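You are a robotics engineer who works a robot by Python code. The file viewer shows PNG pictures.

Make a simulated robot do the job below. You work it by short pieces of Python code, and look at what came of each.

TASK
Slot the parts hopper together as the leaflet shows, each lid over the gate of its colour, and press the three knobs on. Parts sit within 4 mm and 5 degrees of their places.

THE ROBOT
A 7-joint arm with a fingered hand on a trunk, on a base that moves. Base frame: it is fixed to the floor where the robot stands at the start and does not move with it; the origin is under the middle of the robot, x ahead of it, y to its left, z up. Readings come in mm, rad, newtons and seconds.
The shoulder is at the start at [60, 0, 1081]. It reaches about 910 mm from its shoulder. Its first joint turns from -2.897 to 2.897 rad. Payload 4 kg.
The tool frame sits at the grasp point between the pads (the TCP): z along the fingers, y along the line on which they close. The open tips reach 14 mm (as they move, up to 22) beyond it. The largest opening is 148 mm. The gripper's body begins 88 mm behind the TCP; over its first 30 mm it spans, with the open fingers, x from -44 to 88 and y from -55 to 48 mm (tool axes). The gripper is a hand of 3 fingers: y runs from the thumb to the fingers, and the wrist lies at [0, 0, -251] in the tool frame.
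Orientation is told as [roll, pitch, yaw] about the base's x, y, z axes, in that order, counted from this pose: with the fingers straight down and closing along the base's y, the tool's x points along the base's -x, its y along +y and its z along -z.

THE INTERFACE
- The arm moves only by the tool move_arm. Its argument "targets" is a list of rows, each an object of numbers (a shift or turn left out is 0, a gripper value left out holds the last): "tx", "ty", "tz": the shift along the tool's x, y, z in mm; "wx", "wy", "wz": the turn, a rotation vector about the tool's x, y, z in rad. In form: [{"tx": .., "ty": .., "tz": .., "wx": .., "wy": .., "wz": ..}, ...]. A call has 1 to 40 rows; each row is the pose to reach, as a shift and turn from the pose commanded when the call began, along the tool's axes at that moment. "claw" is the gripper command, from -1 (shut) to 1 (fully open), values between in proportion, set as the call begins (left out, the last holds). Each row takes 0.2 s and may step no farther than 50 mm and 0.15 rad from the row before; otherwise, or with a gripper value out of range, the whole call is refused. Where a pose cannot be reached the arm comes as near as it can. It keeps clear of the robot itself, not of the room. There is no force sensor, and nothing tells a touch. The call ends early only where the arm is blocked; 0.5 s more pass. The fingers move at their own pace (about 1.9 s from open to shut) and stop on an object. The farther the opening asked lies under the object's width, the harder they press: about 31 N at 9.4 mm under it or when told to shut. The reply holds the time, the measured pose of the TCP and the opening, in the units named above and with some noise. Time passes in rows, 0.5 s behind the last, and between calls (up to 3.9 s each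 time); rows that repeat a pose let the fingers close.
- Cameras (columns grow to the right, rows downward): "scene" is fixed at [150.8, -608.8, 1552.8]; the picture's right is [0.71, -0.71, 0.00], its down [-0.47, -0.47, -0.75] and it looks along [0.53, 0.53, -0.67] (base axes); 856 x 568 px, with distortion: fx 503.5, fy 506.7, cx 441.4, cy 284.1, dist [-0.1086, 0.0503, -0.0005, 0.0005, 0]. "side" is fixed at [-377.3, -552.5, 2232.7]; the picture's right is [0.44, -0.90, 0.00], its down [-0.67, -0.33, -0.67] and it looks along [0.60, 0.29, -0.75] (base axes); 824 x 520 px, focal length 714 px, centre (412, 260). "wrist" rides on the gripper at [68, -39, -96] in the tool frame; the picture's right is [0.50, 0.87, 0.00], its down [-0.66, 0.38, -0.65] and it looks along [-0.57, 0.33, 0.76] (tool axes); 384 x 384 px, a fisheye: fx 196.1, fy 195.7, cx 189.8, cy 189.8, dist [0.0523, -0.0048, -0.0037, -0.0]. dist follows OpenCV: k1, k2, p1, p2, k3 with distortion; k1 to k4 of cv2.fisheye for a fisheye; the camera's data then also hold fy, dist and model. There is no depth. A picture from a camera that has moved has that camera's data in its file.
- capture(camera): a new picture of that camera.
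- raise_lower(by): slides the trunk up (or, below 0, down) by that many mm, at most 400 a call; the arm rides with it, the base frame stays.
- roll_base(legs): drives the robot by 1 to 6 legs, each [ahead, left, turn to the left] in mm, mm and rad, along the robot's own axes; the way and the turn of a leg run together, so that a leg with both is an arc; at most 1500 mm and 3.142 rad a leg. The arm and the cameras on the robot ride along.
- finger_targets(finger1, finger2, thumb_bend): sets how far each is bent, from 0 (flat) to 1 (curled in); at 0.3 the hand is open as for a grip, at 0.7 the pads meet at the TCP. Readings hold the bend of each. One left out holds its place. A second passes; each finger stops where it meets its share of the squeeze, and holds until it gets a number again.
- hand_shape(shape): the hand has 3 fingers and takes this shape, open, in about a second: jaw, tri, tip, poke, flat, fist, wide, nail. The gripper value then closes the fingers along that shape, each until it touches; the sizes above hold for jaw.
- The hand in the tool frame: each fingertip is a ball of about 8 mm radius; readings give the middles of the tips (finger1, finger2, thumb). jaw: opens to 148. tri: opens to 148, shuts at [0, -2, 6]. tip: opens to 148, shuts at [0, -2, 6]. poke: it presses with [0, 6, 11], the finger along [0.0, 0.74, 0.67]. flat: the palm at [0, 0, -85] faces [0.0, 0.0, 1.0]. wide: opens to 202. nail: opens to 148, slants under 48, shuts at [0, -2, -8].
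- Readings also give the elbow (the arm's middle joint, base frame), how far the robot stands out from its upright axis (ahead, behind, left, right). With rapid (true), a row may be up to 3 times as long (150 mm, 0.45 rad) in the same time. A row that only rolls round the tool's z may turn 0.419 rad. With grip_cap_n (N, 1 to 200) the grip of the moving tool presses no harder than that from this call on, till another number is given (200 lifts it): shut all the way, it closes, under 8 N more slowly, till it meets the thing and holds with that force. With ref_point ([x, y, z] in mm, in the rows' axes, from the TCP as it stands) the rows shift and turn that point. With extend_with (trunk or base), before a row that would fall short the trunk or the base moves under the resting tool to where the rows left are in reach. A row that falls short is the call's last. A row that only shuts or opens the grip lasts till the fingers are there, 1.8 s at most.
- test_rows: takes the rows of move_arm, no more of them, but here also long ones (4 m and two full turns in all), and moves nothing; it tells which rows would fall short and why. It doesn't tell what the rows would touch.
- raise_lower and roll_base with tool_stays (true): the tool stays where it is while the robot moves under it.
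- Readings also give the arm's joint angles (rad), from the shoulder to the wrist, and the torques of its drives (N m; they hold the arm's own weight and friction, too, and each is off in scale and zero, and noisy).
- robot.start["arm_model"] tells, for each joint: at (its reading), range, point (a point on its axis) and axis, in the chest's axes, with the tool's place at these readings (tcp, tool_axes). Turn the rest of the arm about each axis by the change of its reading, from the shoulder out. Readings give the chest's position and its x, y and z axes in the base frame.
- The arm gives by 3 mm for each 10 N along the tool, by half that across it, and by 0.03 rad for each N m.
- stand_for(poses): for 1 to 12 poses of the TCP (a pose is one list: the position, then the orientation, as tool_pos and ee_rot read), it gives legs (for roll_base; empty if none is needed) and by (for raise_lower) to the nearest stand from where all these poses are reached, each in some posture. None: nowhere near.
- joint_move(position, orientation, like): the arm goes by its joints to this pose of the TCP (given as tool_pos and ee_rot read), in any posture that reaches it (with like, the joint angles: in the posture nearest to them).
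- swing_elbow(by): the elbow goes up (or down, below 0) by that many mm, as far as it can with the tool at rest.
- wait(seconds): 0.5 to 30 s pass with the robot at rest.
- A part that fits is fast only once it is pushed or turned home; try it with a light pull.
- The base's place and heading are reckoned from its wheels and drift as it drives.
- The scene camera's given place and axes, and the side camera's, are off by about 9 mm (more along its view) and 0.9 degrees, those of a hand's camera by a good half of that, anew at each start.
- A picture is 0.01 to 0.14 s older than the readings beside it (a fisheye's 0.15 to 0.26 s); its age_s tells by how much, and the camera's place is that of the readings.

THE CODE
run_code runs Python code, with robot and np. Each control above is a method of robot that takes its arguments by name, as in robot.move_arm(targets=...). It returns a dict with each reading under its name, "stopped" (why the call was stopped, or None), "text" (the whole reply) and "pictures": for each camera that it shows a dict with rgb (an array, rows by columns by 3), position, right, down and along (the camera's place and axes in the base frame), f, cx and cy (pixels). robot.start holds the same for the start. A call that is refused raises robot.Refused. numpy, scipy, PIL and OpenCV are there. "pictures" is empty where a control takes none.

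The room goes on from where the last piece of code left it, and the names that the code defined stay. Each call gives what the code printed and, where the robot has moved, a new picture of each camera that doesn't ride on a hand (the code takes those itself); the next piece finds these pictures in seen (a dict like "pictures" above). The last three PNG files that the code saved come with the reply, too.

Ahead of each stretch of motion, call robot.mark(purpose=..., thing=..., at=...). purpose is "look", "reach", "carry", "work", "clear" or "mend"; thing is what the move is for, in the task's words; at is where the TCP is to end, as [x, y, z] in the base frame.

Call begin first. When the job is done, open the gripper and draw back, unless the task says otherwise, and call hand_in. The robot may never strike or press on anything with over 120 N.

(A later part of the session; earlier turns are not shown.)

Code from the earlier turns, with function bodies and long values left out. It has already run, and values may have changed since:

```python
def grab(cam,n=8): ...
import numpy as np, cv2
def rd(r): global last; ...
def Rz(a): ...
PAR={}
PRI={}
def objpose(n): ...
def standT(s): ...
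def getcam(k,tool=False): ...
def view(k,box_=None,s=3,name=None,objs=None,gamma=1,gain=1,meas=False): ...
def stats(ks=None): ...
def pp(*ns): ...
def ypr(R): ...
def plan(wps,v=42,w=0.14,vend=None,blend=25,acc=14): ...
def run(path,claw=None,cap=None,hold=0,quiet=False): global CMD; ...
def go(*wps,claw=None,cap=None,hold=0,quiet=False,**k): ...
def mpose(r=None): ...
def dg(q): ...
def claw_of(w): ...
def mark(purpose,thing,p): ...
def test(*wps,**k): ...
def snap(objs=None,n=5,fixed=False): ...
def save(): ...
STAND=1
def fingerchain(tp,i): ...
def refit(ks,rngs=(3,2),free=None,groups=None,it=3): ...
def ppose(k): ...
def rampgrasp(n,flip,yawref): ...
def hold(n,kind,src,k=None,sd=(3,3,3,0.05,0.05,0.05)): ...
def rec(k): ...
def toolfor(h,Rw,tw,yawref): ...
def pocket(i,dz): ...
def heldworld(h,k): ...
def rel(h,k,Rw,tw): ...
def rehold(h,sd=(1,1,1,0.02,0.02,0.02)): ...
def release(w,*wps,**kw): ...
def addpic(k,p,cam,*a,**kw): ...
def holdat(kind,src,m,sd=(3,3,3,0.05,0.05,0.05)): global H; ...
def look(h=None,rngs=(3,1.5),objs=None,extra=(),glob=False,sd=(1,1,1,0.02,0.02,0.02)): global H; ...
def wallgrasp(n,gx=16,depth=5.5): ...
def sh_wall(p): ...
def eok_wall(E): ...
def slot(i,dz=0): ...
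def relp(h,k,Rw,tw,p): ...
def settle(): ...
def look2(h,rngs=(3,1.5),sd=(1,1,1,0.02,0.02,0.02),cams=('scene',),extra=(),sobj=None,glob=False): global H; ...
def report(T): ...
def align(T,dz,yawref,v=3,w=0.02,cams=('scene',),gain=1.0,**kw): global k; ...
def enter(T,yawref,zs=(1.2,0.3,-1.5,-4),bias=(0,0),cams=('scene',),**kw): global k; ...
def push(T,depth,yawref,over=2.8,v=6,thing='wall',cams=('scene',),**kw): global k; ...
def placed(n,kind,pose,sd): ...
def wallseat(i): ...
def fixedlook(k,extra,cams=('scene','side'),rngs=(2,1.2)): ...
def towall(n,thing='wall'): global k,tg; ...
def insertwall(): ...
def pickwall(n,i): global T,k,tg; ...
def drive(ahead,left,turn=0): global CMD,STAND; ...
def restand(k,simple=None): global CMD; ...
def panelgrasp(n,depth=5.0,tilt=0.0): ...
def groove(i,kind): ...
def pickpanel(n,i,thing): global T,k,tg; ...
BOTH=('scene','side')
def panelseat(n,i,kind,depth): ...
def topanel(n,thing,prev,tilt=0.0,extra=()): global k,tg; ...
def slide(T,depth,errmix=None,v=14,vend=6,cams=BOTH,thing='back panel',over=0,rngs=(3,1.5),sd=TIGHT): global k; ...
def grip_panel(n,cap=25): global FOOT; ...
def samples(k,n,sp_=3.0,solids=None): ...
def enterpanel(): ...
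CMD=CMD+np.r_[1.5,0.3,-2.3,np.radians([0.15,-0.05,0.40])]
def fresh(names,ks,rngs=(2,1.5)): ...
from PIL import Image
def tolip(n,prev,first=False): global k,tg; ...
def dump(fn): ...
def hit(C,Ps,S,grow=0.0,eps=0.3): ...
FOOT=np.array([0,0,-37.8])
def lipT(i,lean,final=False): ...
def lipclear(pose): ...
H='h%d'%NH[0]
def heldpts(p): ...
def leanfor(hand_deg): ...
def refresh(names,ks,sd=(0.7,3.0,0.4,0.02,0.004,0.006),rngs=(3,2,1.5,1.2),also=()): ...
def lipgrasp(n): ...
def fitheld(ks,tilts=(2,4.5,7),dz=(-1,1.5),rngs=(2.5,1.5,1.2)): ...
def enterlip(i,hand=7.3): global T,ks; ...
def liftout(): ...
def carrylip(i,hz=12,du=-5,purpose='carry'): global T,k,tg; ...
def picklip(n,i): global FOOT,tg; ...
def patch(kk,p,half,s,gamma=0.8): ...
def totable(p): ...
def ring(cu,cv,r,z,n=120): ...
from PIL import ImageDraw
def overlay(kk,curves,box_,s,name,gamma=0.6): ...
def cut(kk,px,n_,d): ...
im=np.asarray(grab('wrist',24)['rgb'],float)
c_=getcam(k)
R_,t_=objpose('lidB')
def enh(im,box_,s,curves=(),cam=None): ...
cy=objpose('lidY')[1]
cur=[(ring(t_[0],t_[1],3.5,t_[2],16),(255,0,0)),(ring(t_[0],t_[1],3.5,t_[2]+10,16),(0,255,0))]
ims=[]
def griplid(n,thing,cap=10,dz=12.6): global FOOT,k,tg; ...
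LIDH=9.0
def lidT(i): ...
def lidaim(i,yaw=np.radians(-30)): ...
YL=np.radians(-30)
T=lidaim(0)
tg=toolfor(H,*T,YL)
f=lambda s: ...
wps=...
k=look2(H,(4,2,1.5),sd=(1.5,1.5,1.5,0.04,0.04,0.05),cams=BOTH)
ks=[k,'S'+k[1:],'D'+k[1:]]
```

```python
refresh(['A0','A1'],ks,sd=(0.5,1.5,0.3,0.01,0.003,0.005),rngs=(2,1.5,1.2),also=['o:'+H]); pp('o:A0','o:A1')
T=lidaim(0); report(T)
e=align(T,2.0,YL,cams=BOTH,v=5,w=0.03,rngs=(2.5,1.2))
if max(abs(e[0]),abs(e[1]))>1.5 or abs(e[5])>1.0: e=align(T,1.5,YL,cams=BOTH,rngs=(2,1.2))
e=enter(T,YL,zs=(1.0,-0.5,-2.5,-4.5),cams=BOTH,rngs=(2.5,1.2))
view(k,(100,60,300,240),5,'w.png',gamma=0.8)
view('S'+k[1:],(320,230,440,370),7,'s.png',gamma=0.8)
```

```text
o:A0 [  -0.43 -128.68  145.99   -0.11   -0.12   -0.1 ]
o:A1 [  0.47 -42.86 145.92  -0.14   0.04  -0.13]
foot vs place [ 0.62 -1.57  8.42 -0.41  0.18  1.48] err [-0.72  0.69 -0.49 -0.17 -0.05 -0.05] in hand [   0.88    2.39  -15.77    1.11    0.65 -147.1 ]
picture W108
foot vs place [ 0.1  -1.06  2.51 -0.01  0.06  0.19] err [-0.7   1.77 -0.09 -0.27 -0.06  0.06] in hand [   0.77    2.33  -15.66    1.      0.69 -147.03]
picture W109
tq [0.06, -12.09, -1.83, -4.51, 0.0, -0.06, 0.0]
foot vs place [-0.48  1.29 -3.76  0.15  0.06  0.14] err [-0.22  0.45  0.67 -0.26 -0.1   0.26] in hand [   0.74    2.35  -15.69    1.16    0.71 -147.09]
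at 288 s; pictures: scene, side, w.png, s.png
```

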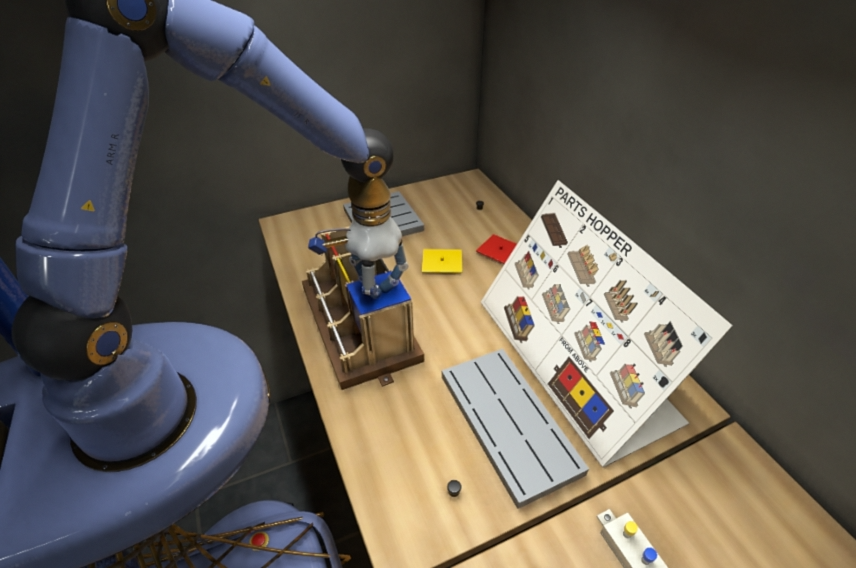

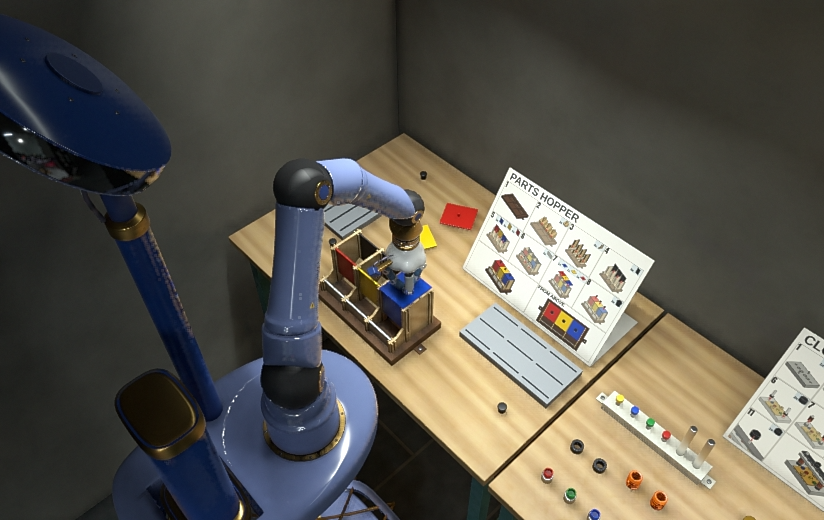

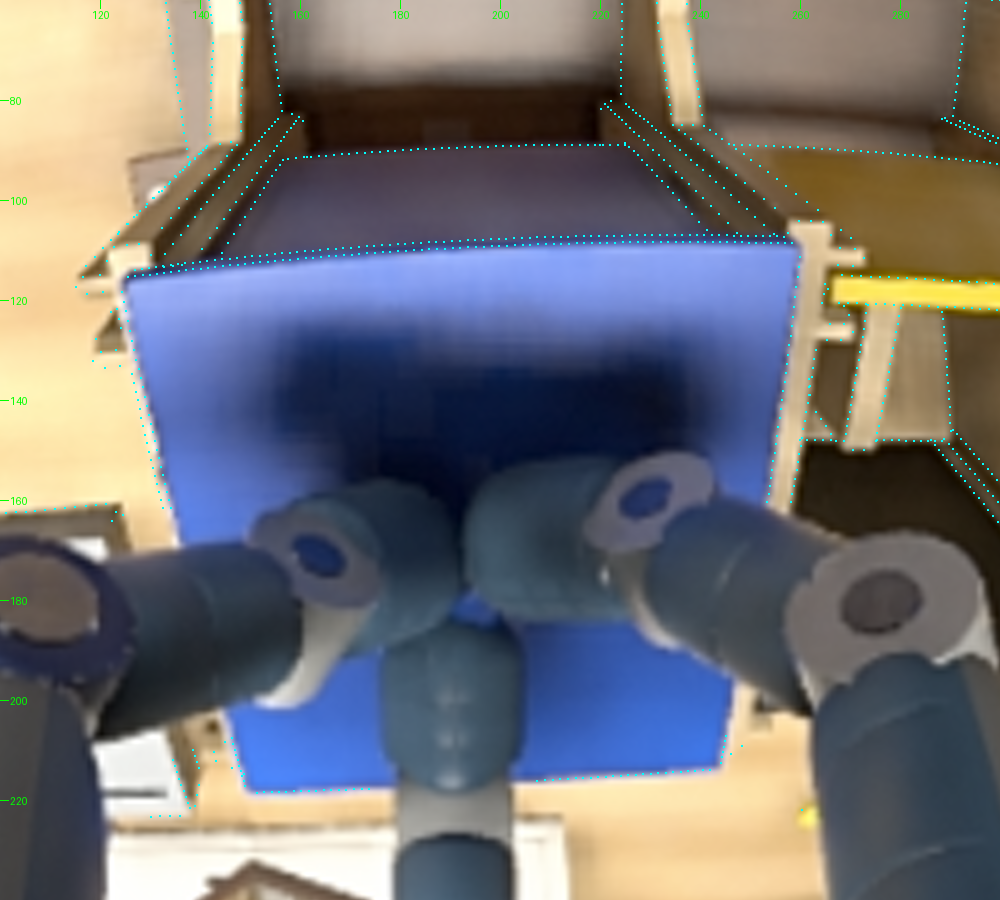

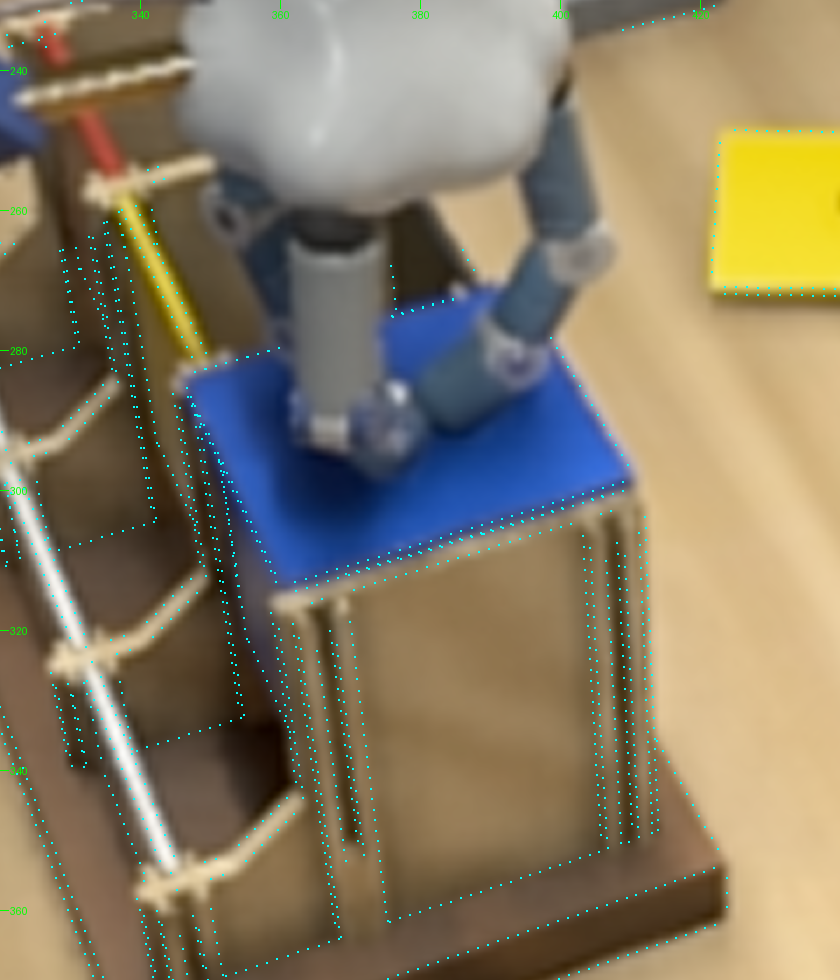

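```python
e=slide(T,6.0,lambda e:e*[1,1,1,1,1,1],v=3,vend=1.5,over=1.5,thing='blue lid',rngs=(2.5,1.2))
view(k,(100,60,300,240),5,'w.png',gamma=0.8)
view('S'+k[1:],(340,260,430,340),12,'s.png',objs=[],gamma=0.8)
```

```text
picture W110
tq [-0.19, -10.09, -1.06, -2.5, -0.01, 0.31, 0.01]
foot vs place [-0.39  0.63 -5.78  0.07  0.08 -0.04] err [ 0.15 -0.12  2.01 -0.35 -0.27 -0.15] in hand [   0.7     2.32  -15.31    1.15    0.61 -146.72]
top vs place [-0.38  0.62 -5.78  0.07  0.08 -0.04]
at 289 s; pictures: scene, side, w.png, s.png
```

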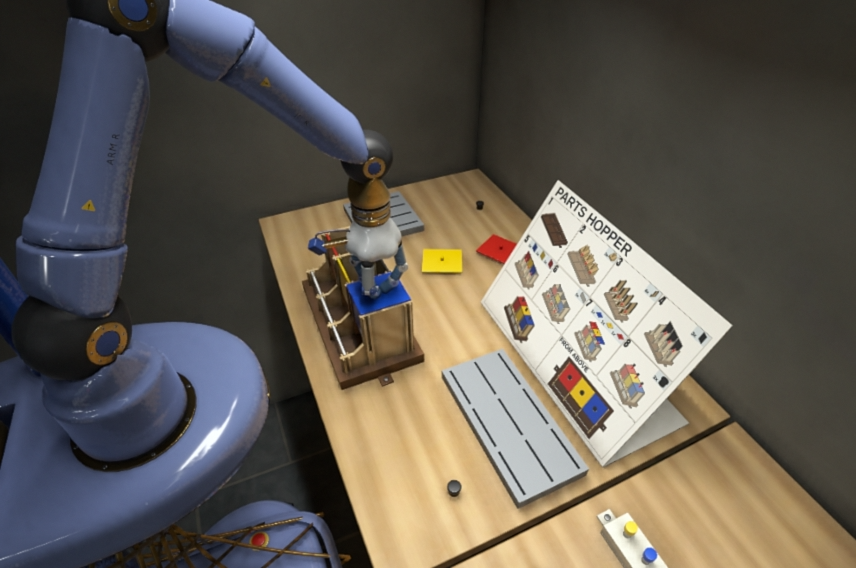

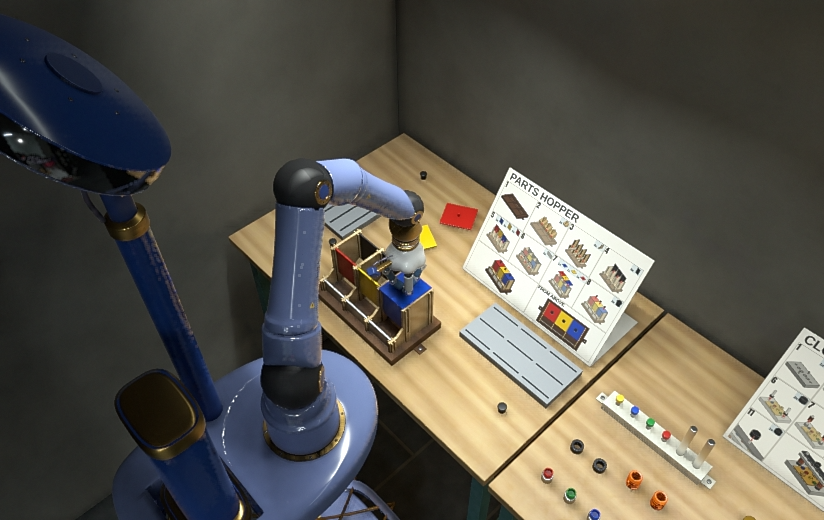

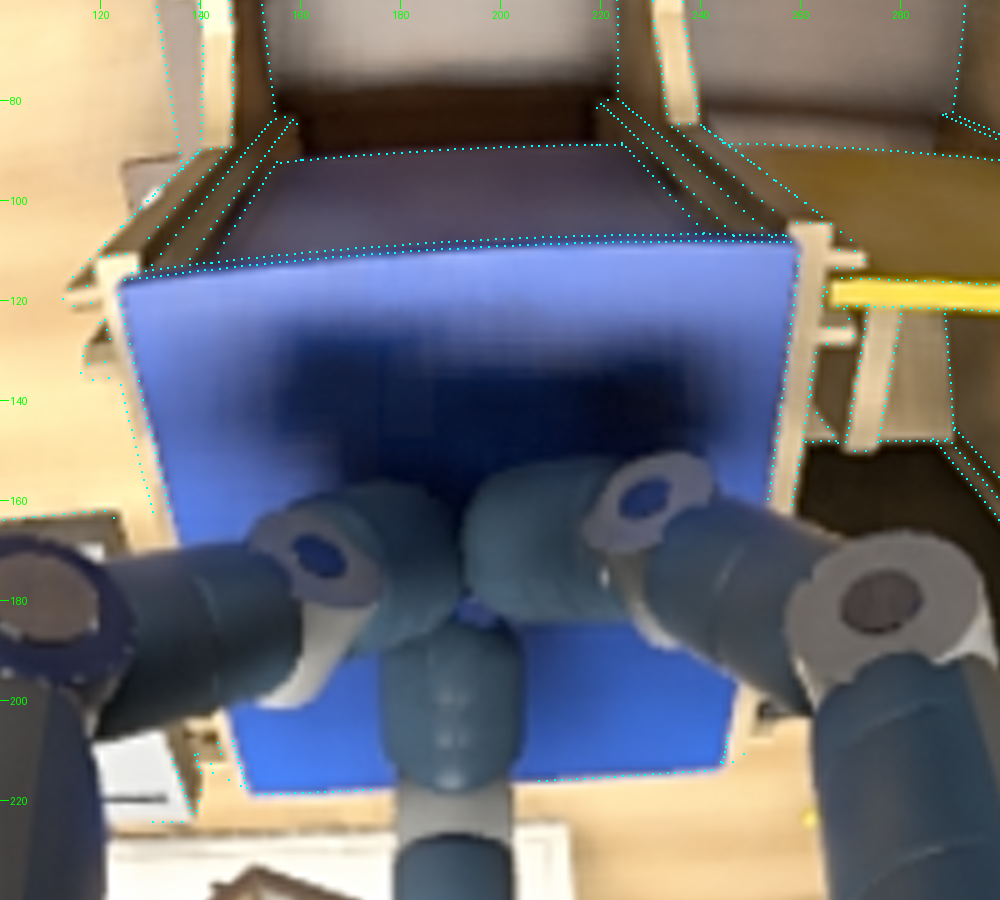

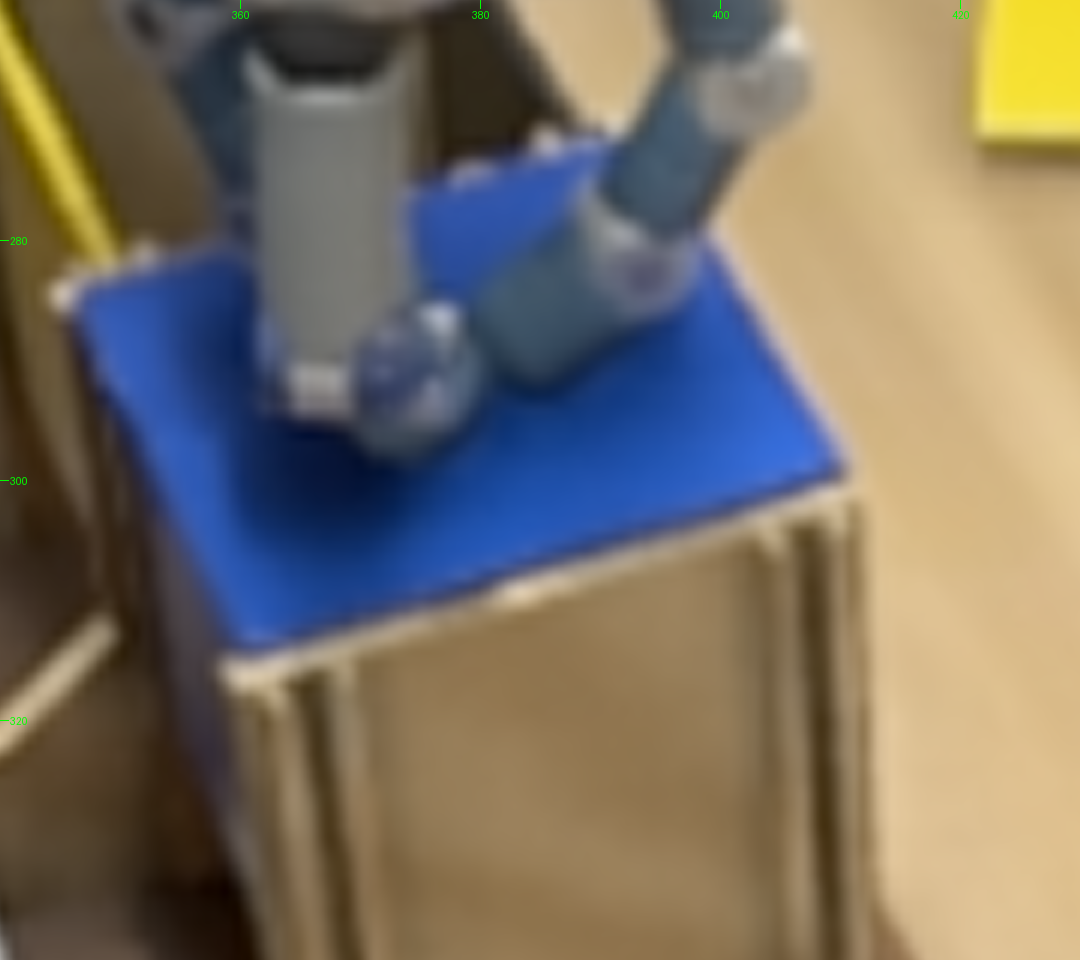

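```python
def lidseat(n,src):
    R,t=heldworld(H,k); Rb,tb=objpose('base'); p=Rb.T@(t-tb); y=ypr(Rb.T@R)[2]
    placed(n,'lid',[*p,0,0,y],(1.5,1.5,0.7,0.008,0.008,0.02))
def letlid(n,thing,up=45):
    global k
    lidseat(n,H); mark('clear',thing,CMD+[0,0,up,0,0,0])
    run([CMD+[0,0,z,0,0,0] for z in (3,9,25,up)],claw=claw_of(32),hold=1)
    k=look(extra=[n]); fixedlook(k,[n]); stats([k,'S'+k[1:],'D'+k[1:]]); pp('o:'+n)
letlid('DB','blue lid')
view(k,None,3,'w.png',gamma=0.8)
print(totable(list(last['robot x, y, heading'][:2])+[0]), last['robot x, y, heading'][2]+ypr(standT(STAND)[0])[2], last['stands out'])
```

```text
t 290.5 pose [ 536.28  122.14 1001.97    1.12    0.56  -33.44] err [-1.87  0.94 -1.02 -0.35 -0.21 -0.15] w 31.3
   tips [[20.0, 10.6, 4.6], [-20.7, 11.7, 6.6], [0.0, -22.9, 5.8]] q [-0.801, 0.414, -0.571, 1.981, 0.325, 0.84, -0.948] tq [0.18, -10.66, -1.7, -5.04, 0.01, 0.06, -0.01] cz 1150.8
picture W111
W111 base:122/122/0.13 rackW:38/38/0.08 rackP:104/104/0.14 lidY:11/11/0.10 lidR:30/30/0.23 k3:36/36/0.16 R2:3/3/0.39 R1:43/43/0.15 A0:93/94/0.13 A1:94/96/0.20 A2:188/196/0.17 A3:185/187/0.31 B2:23/23/0.23 G0:18/18/0.32 G2:38/38/0.31 G1:68/68/0.19 L0:46/46/0.18 L1:39/39/0.22 L2:45/45/0.45 DB:121/121/0.51
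S111 DB:69/69/0.14
D111 DB:53/53/0.19
o:DB [ 22.82 -84.67 149.55   0.05  -0.06 179.81]
[ 90.75 -10.64  -0.16] -0.003520974857788073 [511.0, 345.0, 320.0, 326.0]
at 290 s; pictures: scene, side, w.png
```

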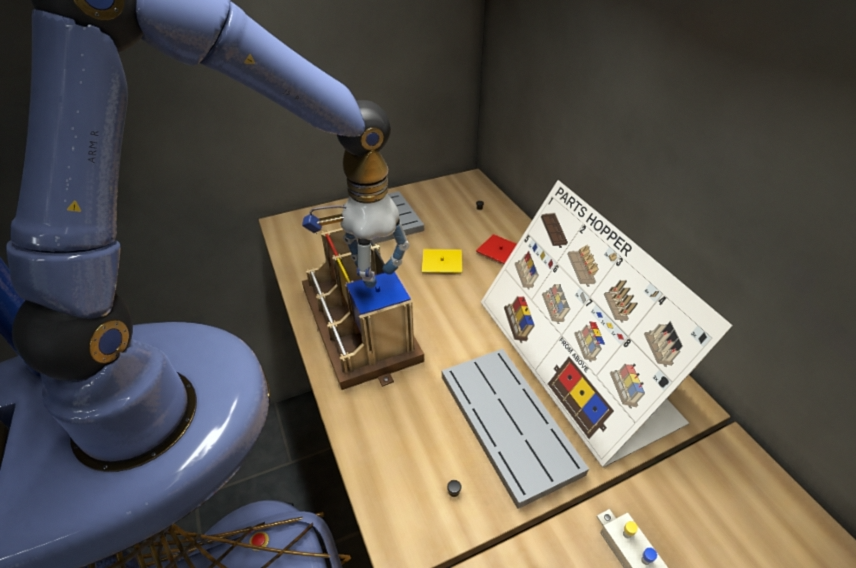

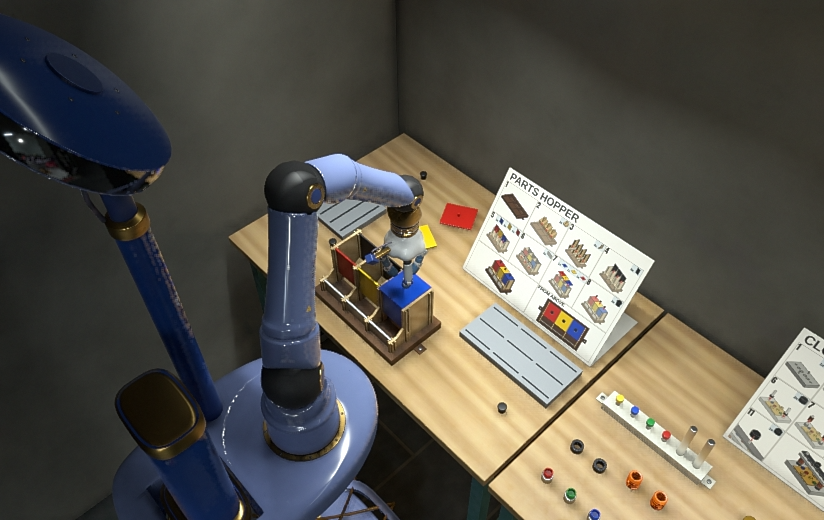

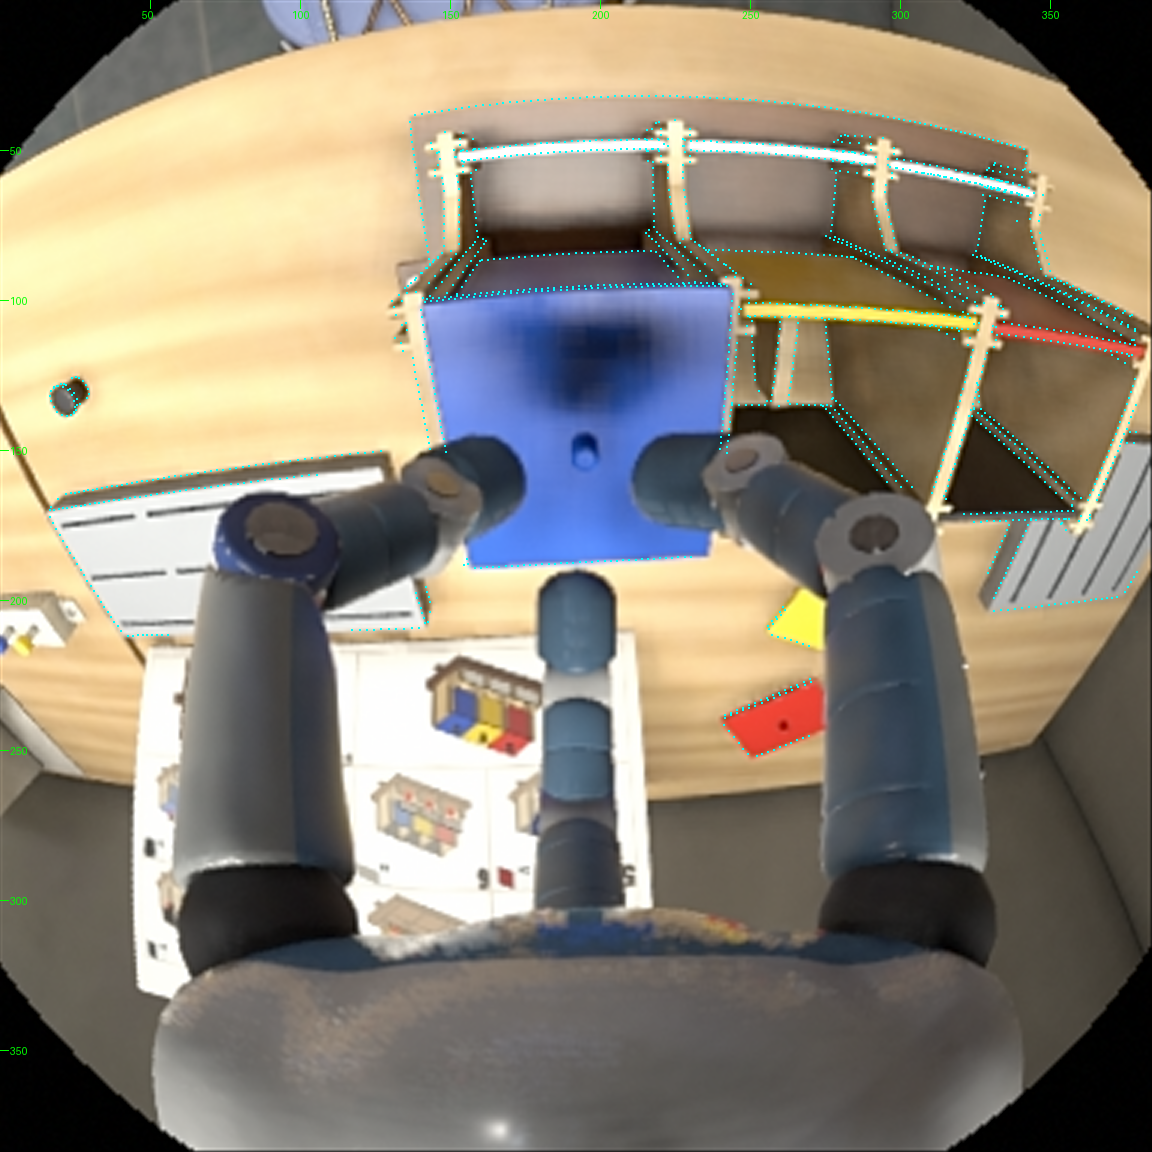

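```python
mark('reach','yellow lid',np.r_[objpose('lidY')[1]+[0,0,17],0,0,0])
drive(123,340,0.0035)
settle(); k=snap(); restand(k); stats([k])
print(totable(list(last['robot x, y, heading'][:2])+[0]), last['robot x, y, heading'][2]+ypr(standT(STAND)[0])[2], dg(ppose(k)),dg(CMD))
view(k,None,3,'w.png',gamma=0.8)
```

```text
stopped None base [ 80.2  -37.9   -0.36] [310.8, 235.6, -0.354] t 293.1
picture W112
st3 [ 4.02 -4.   -0.41 -0.05  0.01 -0.01]
p:W112 [ 0.    0.01  0.74  0.01 -0.01 -0.  ]
W112 base:94/94/0.13 rackW:139/139/0.20 lidY:35/35/0.39 lidR:26/26/0.17 k1:16/16/0.26 k2:5/5/0.13 R2:3/3/0.59 A2:71/73/0.29 A3:166/166/0.17 B2:23/23/0.36
[212.47 328.46  -0.09] 6.234496360613129e-05 [ 657.92  463.96 1003.18    1.29    0.62  -32.83] [ 659.14  464.28 1003.31    1.58    0.84  -32.69]
at 294 s; pictures: scene, side, w.png
```

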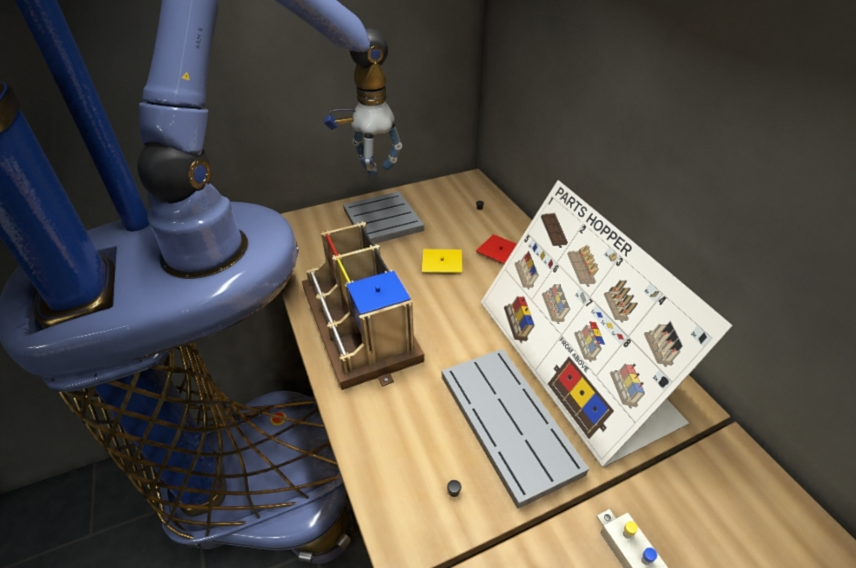

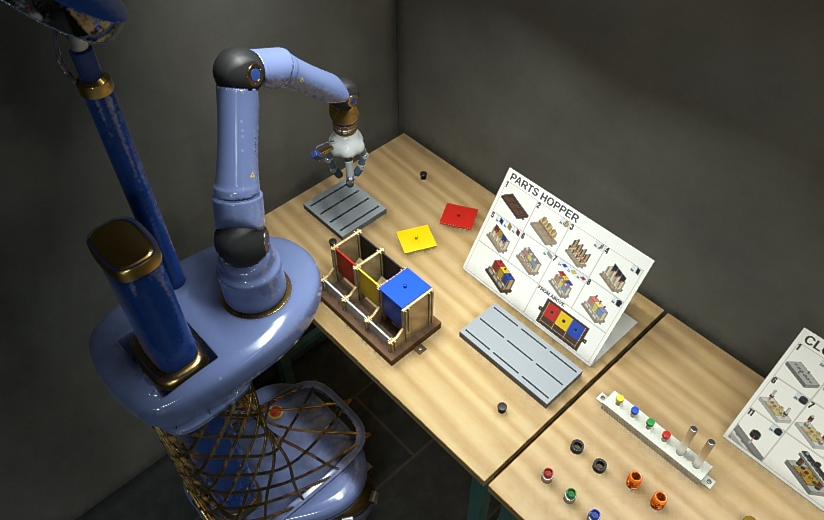

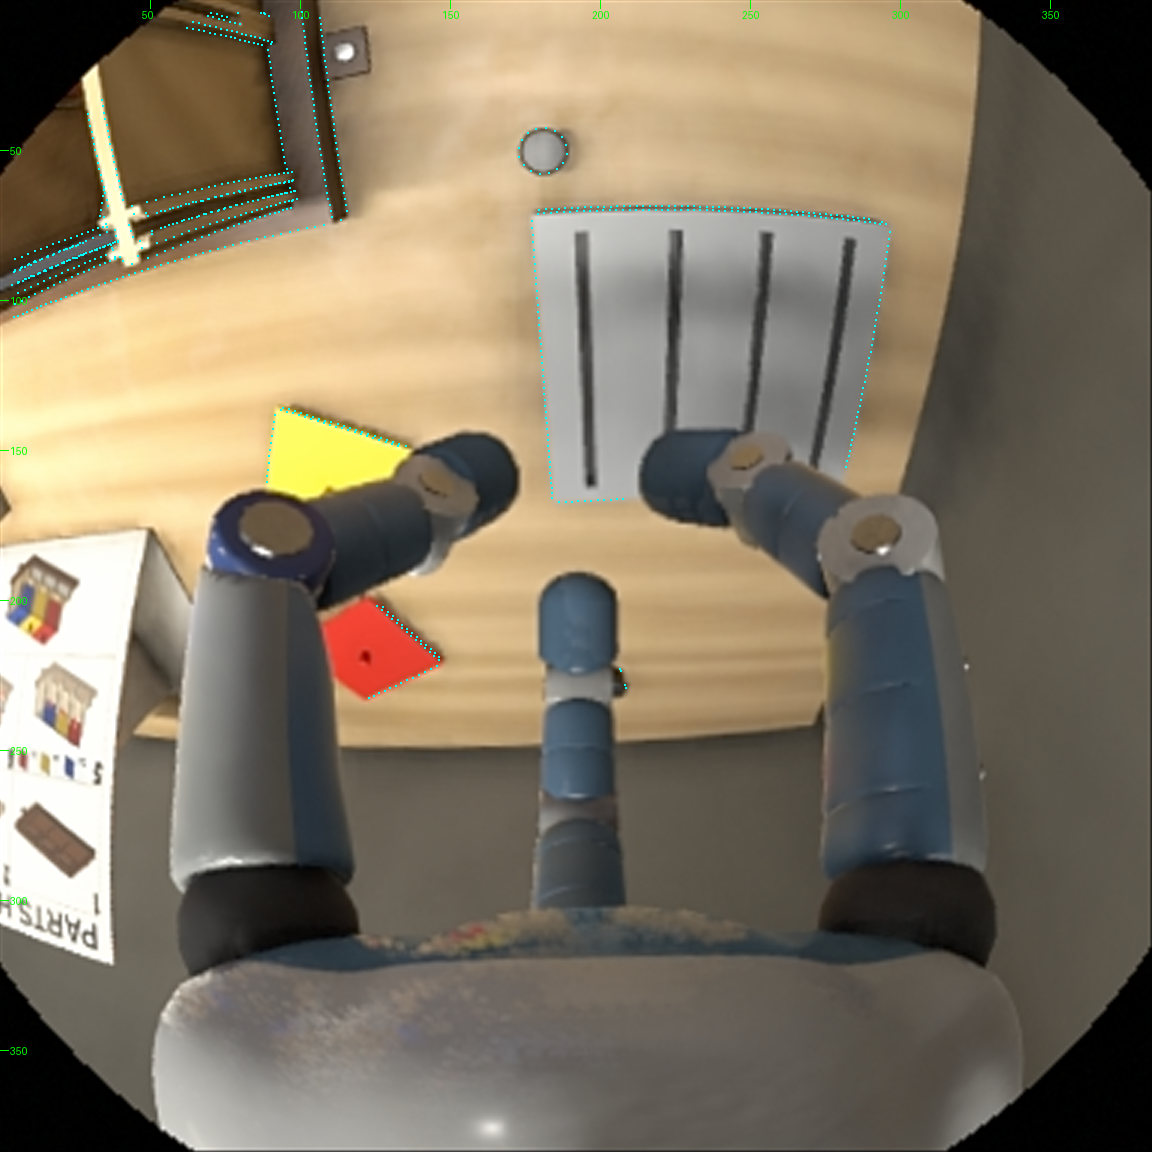

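```python
def lidpose(n,dz=15.5):
    R_,t_=objpose(n); return np.r_[t_+[0,0,dz],0,0,YL+ypr(R_)[2]]
for nm,p in [('lidY',lidpose('lidY')),('lidR',lidpose('lidR')),('bay2',np.r_[540,296,960,0,0,YL]),('bay1',np.r_[540,210,960,0,0,YL])]:
    print(nm,dg(p)); test(p+[0,0,40,0,0,0],p)
tg=lidpose('lidY'); mark('reach','yellow lid',tg)
go(np.r_[tg[0]-12,tg[1]+20,900,tg[3:]],tg+[0,0,45,0,0,0],tg+[0,0,18,0,0,0],claw=claw_of(22),blend=[30,12],vend=5,hold=2)
k=look(extra=['lidY']); print('at',dg(ppose(k)),'err',dg(ppose(k)-CMD)); stats([k]); pp('o:lidY')
view(k,None,3,'w.png')
```

```text
lidY [755.04 313.91 820.8    0.     0.   -55.55]
9 rows: every row is in reach
fingertips at the last pose, as now bent (base frame): [[820.0, 57.0, 816.0], [830.0, 17.0, 816.0], [790.0, 27.0, 816.0]]
lidR [901.85 295.55 820.28   0.     0.   -90.08]
11 rows: every row is in reach
fingertips at the last pose, as now bent (base frame): [[963.0, -20.0, 817.0], [949.0, -58.0, 817.0], [922.0, -27.0, 816.0]]
bay2 [540. 296. 960.   0.   0. -30.]
8 rows: every row is in reach
fingertips at the last pose, as now bent (base frame): [[601.0, 116.0, 954.0], [627.0, 85.0, 955.0], [587.0, 77.0, 955.0]]
bay1 [540. 210. 960.   0.   0. -30.]
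10 rows: every row is in reach
fingertips at the last pose, as now bent (base frame): [[571.0, 36.0, 955.0], [597.0, 4.0, 955.0], [557.0, -4.0, 955.0]]
t 295.8 pose [753.66 313.   838.79  -0.28  -0.2  -55.63] err [-1.38 -0.9  -0.01 -0.28 -0.2  -0.09] w 22.3
   tips [[15.7, 9.3, 6.1], [-16.5, 8.6, 6.6], [-0.4, -17.9, 5.9]] q [-0.314, 0.92, -0.466, 1.721, 0.623, 0.651, -1.098] tq [-0.14, -16.6, -2.81, -3.4, 0.04, -0.1, -0.05] cz 1148.7
picture W113
at [754.66 311.36 838.66  -0.26  -0.06 -55.7 ] err [-0.38 -2.55 -0.13 -0.26 -0.06 -0.15]
W113 rackW:65/65/0.14 rackP:12/12/0.08 lidY:128/129/0.28 lidR:53/54/0.16 k2:36/38/0.45
o:lidY [754.95 313.99   9.44  -0.01  -0.01 -25.5 ]
at 296 s; pictures: scene, side, w.png
```

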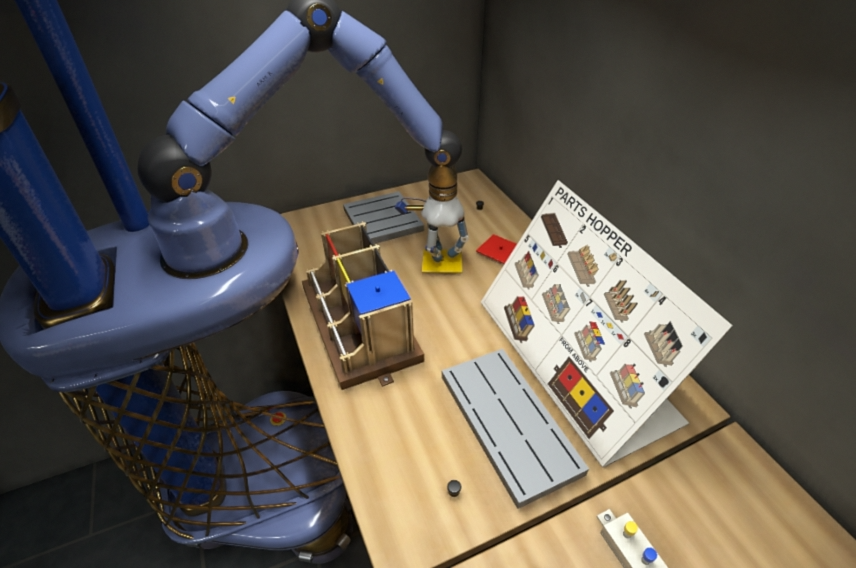

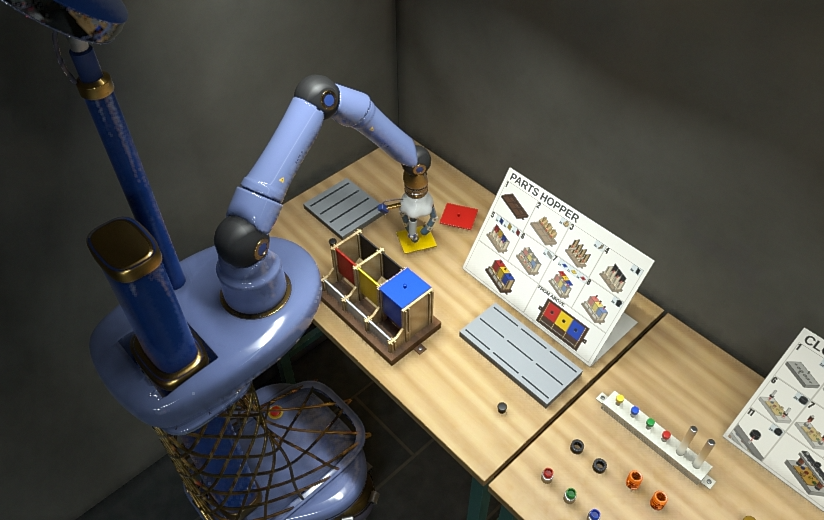

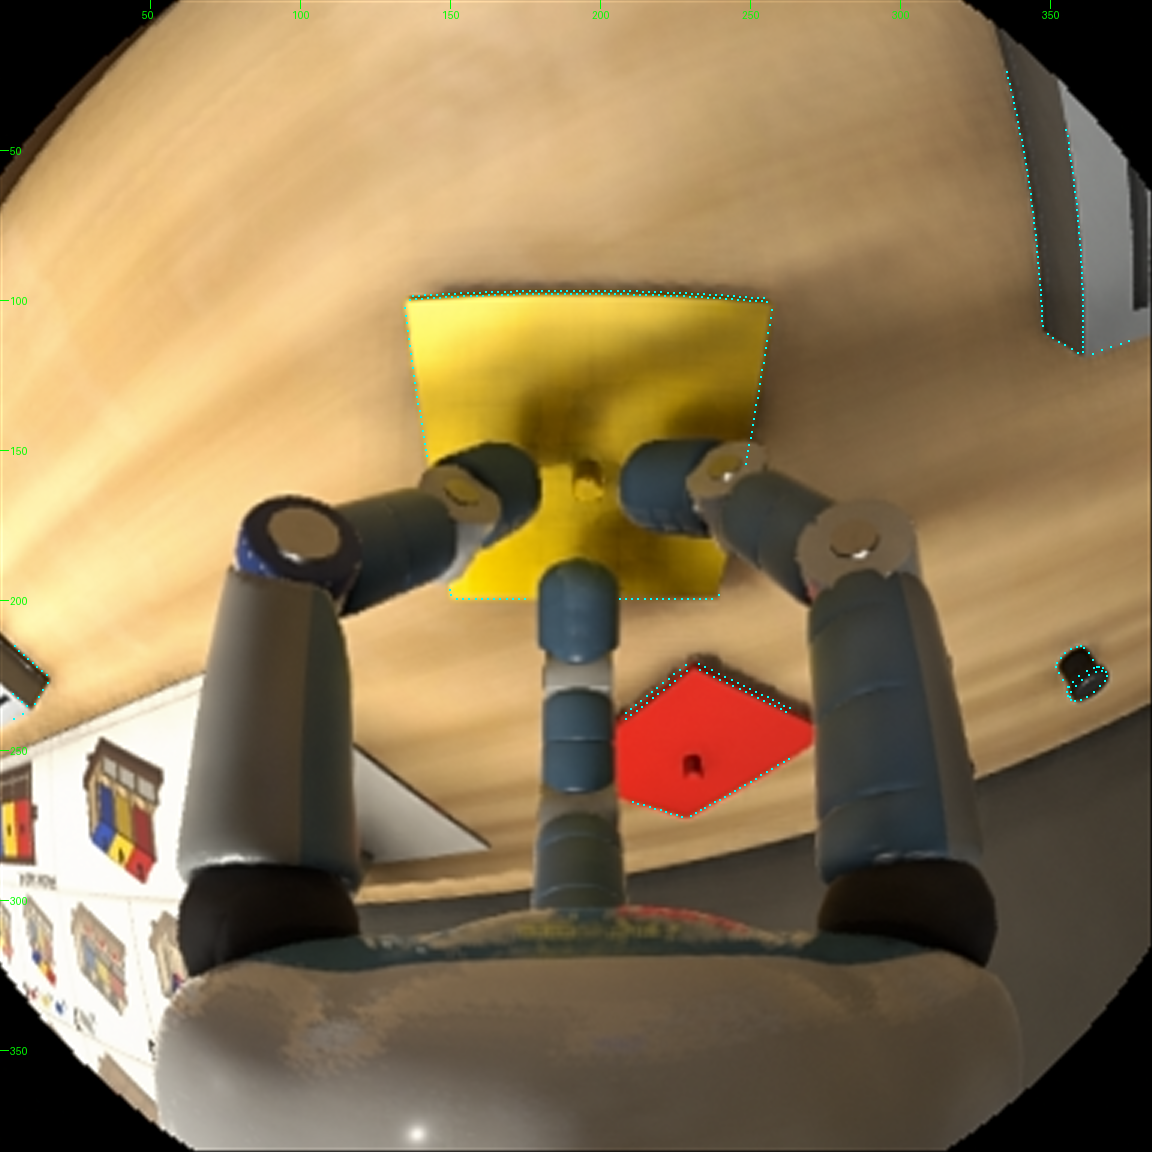

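```python
def griplid(n,thing,cap=10,dz=15.0):
    global tg,k,FOOT
    R_,t_=objpose(n); tg=np.r_[t_+[0,0,dz],0,0,CMD[5]]
    err=(ppose(k)-CMD)*[.7,.7,0,.5,.5,0]
    mark('reach',thing,tg); go(tg-err,v=8,vend=2,quiet=True)
    print('off by reading',dg(mpose()-tg),last['joint torques'])
    run([CMD.copy()],claw=-1,cap=cap)
    holdat('lid',n,tg+[0,0,1.5,0,0,0]); FOOT=np.array([0,0,-9.0])
def liftlid(i,thing):
    global k
    mark('carry',thing,np.r_[lidT(i)[1]+[0,0,10.5],0,0,0])
    run([CMD+[0,0,4,0,0,0],CMD+[0,0,11,0,0,0],CMD+[0,0,18,0,0,0]],hold=1)
    k=look2(H,(5,3,1.5),sd=(2,2,3,0.05,0.05,0.05),cams=BOTH); p=PAR['o:'+H]; print(dg(p),dg(ppose(k)),heldworld(H,k)[1]); stats([k,'S'+k[1:],'D'+k[1:]])
    return p[2]>-20.5 and np.hypot(p[3],p[4])<0.08
def carrylid(i,thing):
    global T,tg,k,ks
    T=lidaim(i); tg=toolfor(H,*T,YL); print(dg(tg))
    f=lambda s:CMD[3:]+(tg[3:]-CMD[3:])*s
    wps=[np.r_[CMD[0]-4,CMD[1],880,f(0.1)],np.r_[max(690,CMD[0]-110),CMD[1]+(tg[1]-CMD[1])*0.3,1000,f(0.5)],np.r_[tg[0]+20,tg[1]+6,1000,f(0.97)],tg+[0,0,9,0,0,0]]
    go(*wps,v=34,w=0.11,blend=[25,35,14],vend=4,acc=10,hold=2)
    k=look2(H,(4,2,1.5),sd=(1.5,1.5,1.5,0.04,0.04,0.05),cams=BOTH); ks=[k,'S'+k[1:],'D'+k[1:]]; stats(ks); report(T)
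griplid('lidY','yellow lid')
if liftlid(1,'yellow lid'): carrylid(1,'yellow lid')
view(k,None,3,'w.png',gamma=0.8)
```

```text
off by reading [ 1.76  0.04  4.14 -0.21 -0.3   0.03] [-0.2, -13.48, -2.05, -2.66, 0.01, -0.15, 0.0]
t 297.5 pose [756.99 313.81 824.89  -0.21  -0.3  -55.52] err [ 1.78 -1.96  4.64 -0.34 -0.33  0.03] w 7.3
   tips [[9.4, 6.4, 6.3], [-10.9, 6.9, 5.6], [-0.3, -12.2, 6.4]] q [-0.304, 0.949, -0.447, 1.707, 0.632, 0.627, -1.101] tq [-0.29, -12.84, -1.59, -2.12, 0.03, 0.05, 0.01] cz 1148.7
t 298.8 pose [754.06 314.22 840.59  -0.26  -0.12 -55.57] err [-1.14 -1.55  2.34 -0.39 -0.15 -0.03] w 4.3
   tips [[9.7, 4.2, 5.9], [-6.6, 4.1, 5.4], [0.8, -10.1, 5.8]] q [-0.314, 0.915, -0.461, 1.723, 0.614, 0.649, -1.089] tq [0.23, -16.02, -2.87, -3.93, -0.06, 0.02, -0.02] cz 1148.6
picture W114
[ -0.5    0.12 -20.14   0.91  -3.62  30.75] [754.41 313.59 839.39  -0.2   -0.14 -55.65] [754.27 314.   819.25]
W114 rackW:68/68/0.15 rackP:11/11/0.05 lidR:35/44/0.14 k2:36/38/0.40 h97:139/139/0.20
S114 h97:38/38/0.37
D114 h97:40/40/0.18
[541.81 209.54 970.53  -0.86   3.58 -30.88]
t 302.0 pose [540.47 208.71 979.45  -1.29   3.39 -31.11] err [-1.34 -0.83 -0.09 -0.43 -0.2  -0.23] w 4.4
   tips [[8.2, 4.0, 4.2], [-6.6, 4.1, 5.4], [0.8, -10.1, 5.8]] q [-0.279, 0.216, -0.709, 2.375, 0.157, 0.651, -1.573] tq [-0.3, -6.83, -1.06, -4.39, -0.14, 0.12, 0.03] cz 1150.9
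picture W115
W115 base:111/113/0.14 rackW:57/57/0.14 rackP:61/62/0.13 lidR:38/38/0.27 k1:9/9/0.12 R2:46/46/0.10 A0:151/155/0.21 A1:70/73/0.12 A2:87/91/0.21 A3:237/245/0.26 B2:8/8/0.16 G0:16/16/0.20 G2:72/73/0.35 G1:20/20/0.10 L0:63/63/0.32 L1:50/50/0.26 L2:64/64/0.47 DB:88/89/0.41 h98:137/137/0.20
S115 h98:58/58/0.34
D115 h98:50/50/0.26
foot vs place [-0.98 -0.89  8.74 -0.37 -3.67  0.36] err [-2.18 -0.21 -0.03 -0.35 -0.32 -0.39] in hand [  0.19  -0.04 -20.37   0.87  -6.96  31.45]
at 302 s; pictures: scene, side, w.png
```

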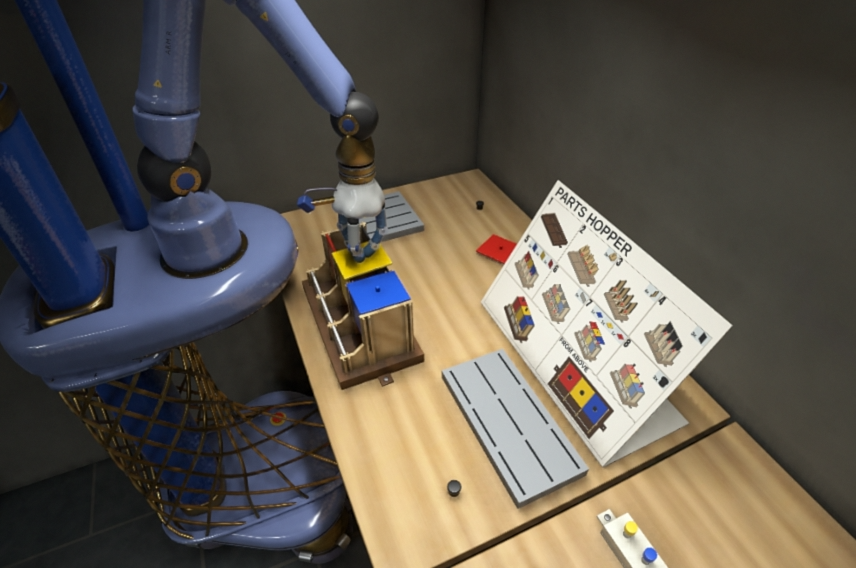

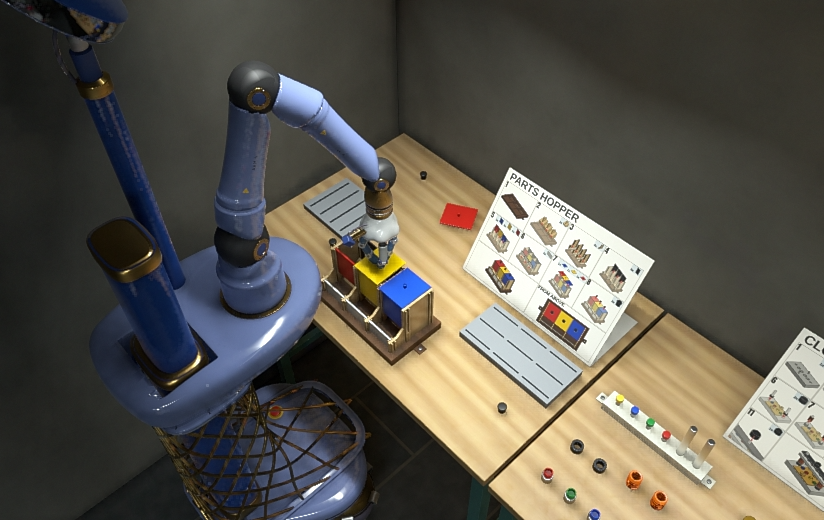

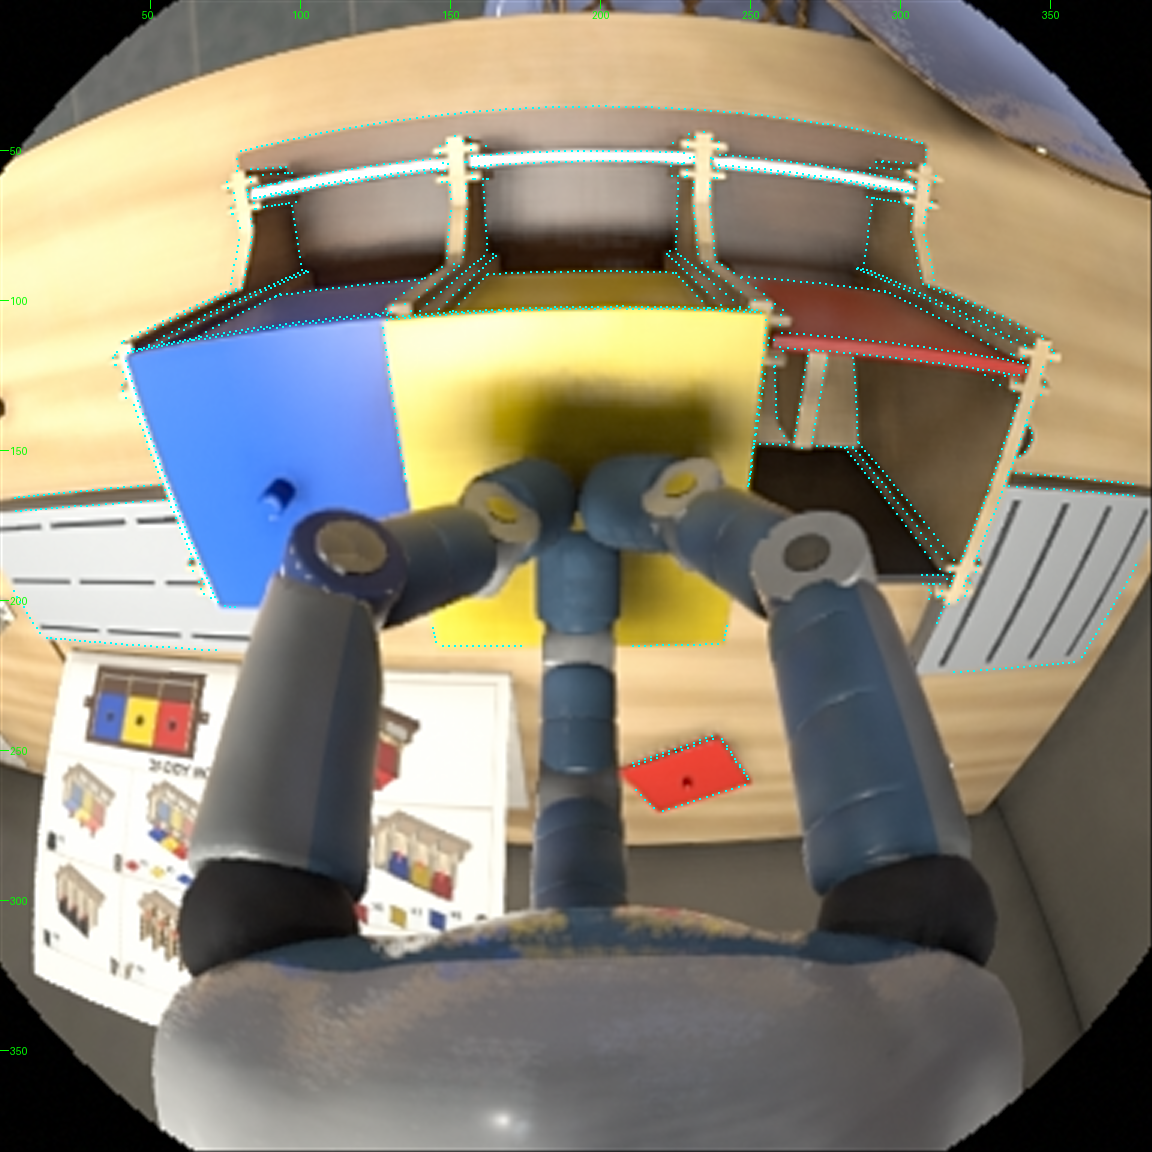

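```python
refresh(['A1','A2'],ks,sd=(0.5,1.5,0.3,0.01,0.003,0.005),rngs=(1.5,1.2),also=['o:'+H]); pp('o:A1','o:A2')
T=lidaim(1); T=(T[0],T[1]+[0,0.2,0]); report(T)
e=align(T,2.2,YL,cams=BOTH,v=6,w=0.05,rngs=(4,2.5,1.2),sd=(1.5,1.5,1.5,0.05,0.05,0.05))
if max(abs(e[0]),abs(e[1]))<2.2 and abs(e[5])<1.5:
    e=enter(T,YL,zs=(0.8,-1,-3,-4.5),cams=BOTH,rngs=(4,2.5,1.2),sd=(1.5,1.5,1.5,0.05,0.05,0.05))
view(k,(60,60,300,240),4,'w.png',gamma=0.8)
view('S'+k[1:],(310,210,430,340),8,'s.png',gamma=0.8)
```

```text
o:A1 [  0.31 -42.51 146.5   -0.33  -0.08   0.14]
o:A2 [  0.39  42.94 145.77  -0.17   0.07  -0.06]
foot vs place [-0.94 -1.2   8.48 -0.31 -3.65  0.37] err [-2.12 -0.33 -0.06 -0.33 -0.31 -0.38] in hand [  0.17  -0.06 -20.34   0.9   -6.96  31.46]
picture W116
foot vs place [ 0.85  0.48  2.01  0.07 -0.54  0.19] err [-1.55 -0.07  0.   -0.16 -0.48 -0.02] in hand [  0.22   0.15 -20.56   0.77  -7.34  31.28]
picture W117
tq [0.24, -8.09, -1.34, -3.71, -0.14, 0.05, 0.02]
foot vs place [-0.84 -0.78 -3.84 -0.33 -0.28 -0.15] err [-2.05 -0.68  0.37 -0.26 -0.33 -0.38] in hand [ -0.04  -0.11 -20.32   0.57  -7.76  31.47]
at 305 s; pictures: scene, side, w.png, s.png
```

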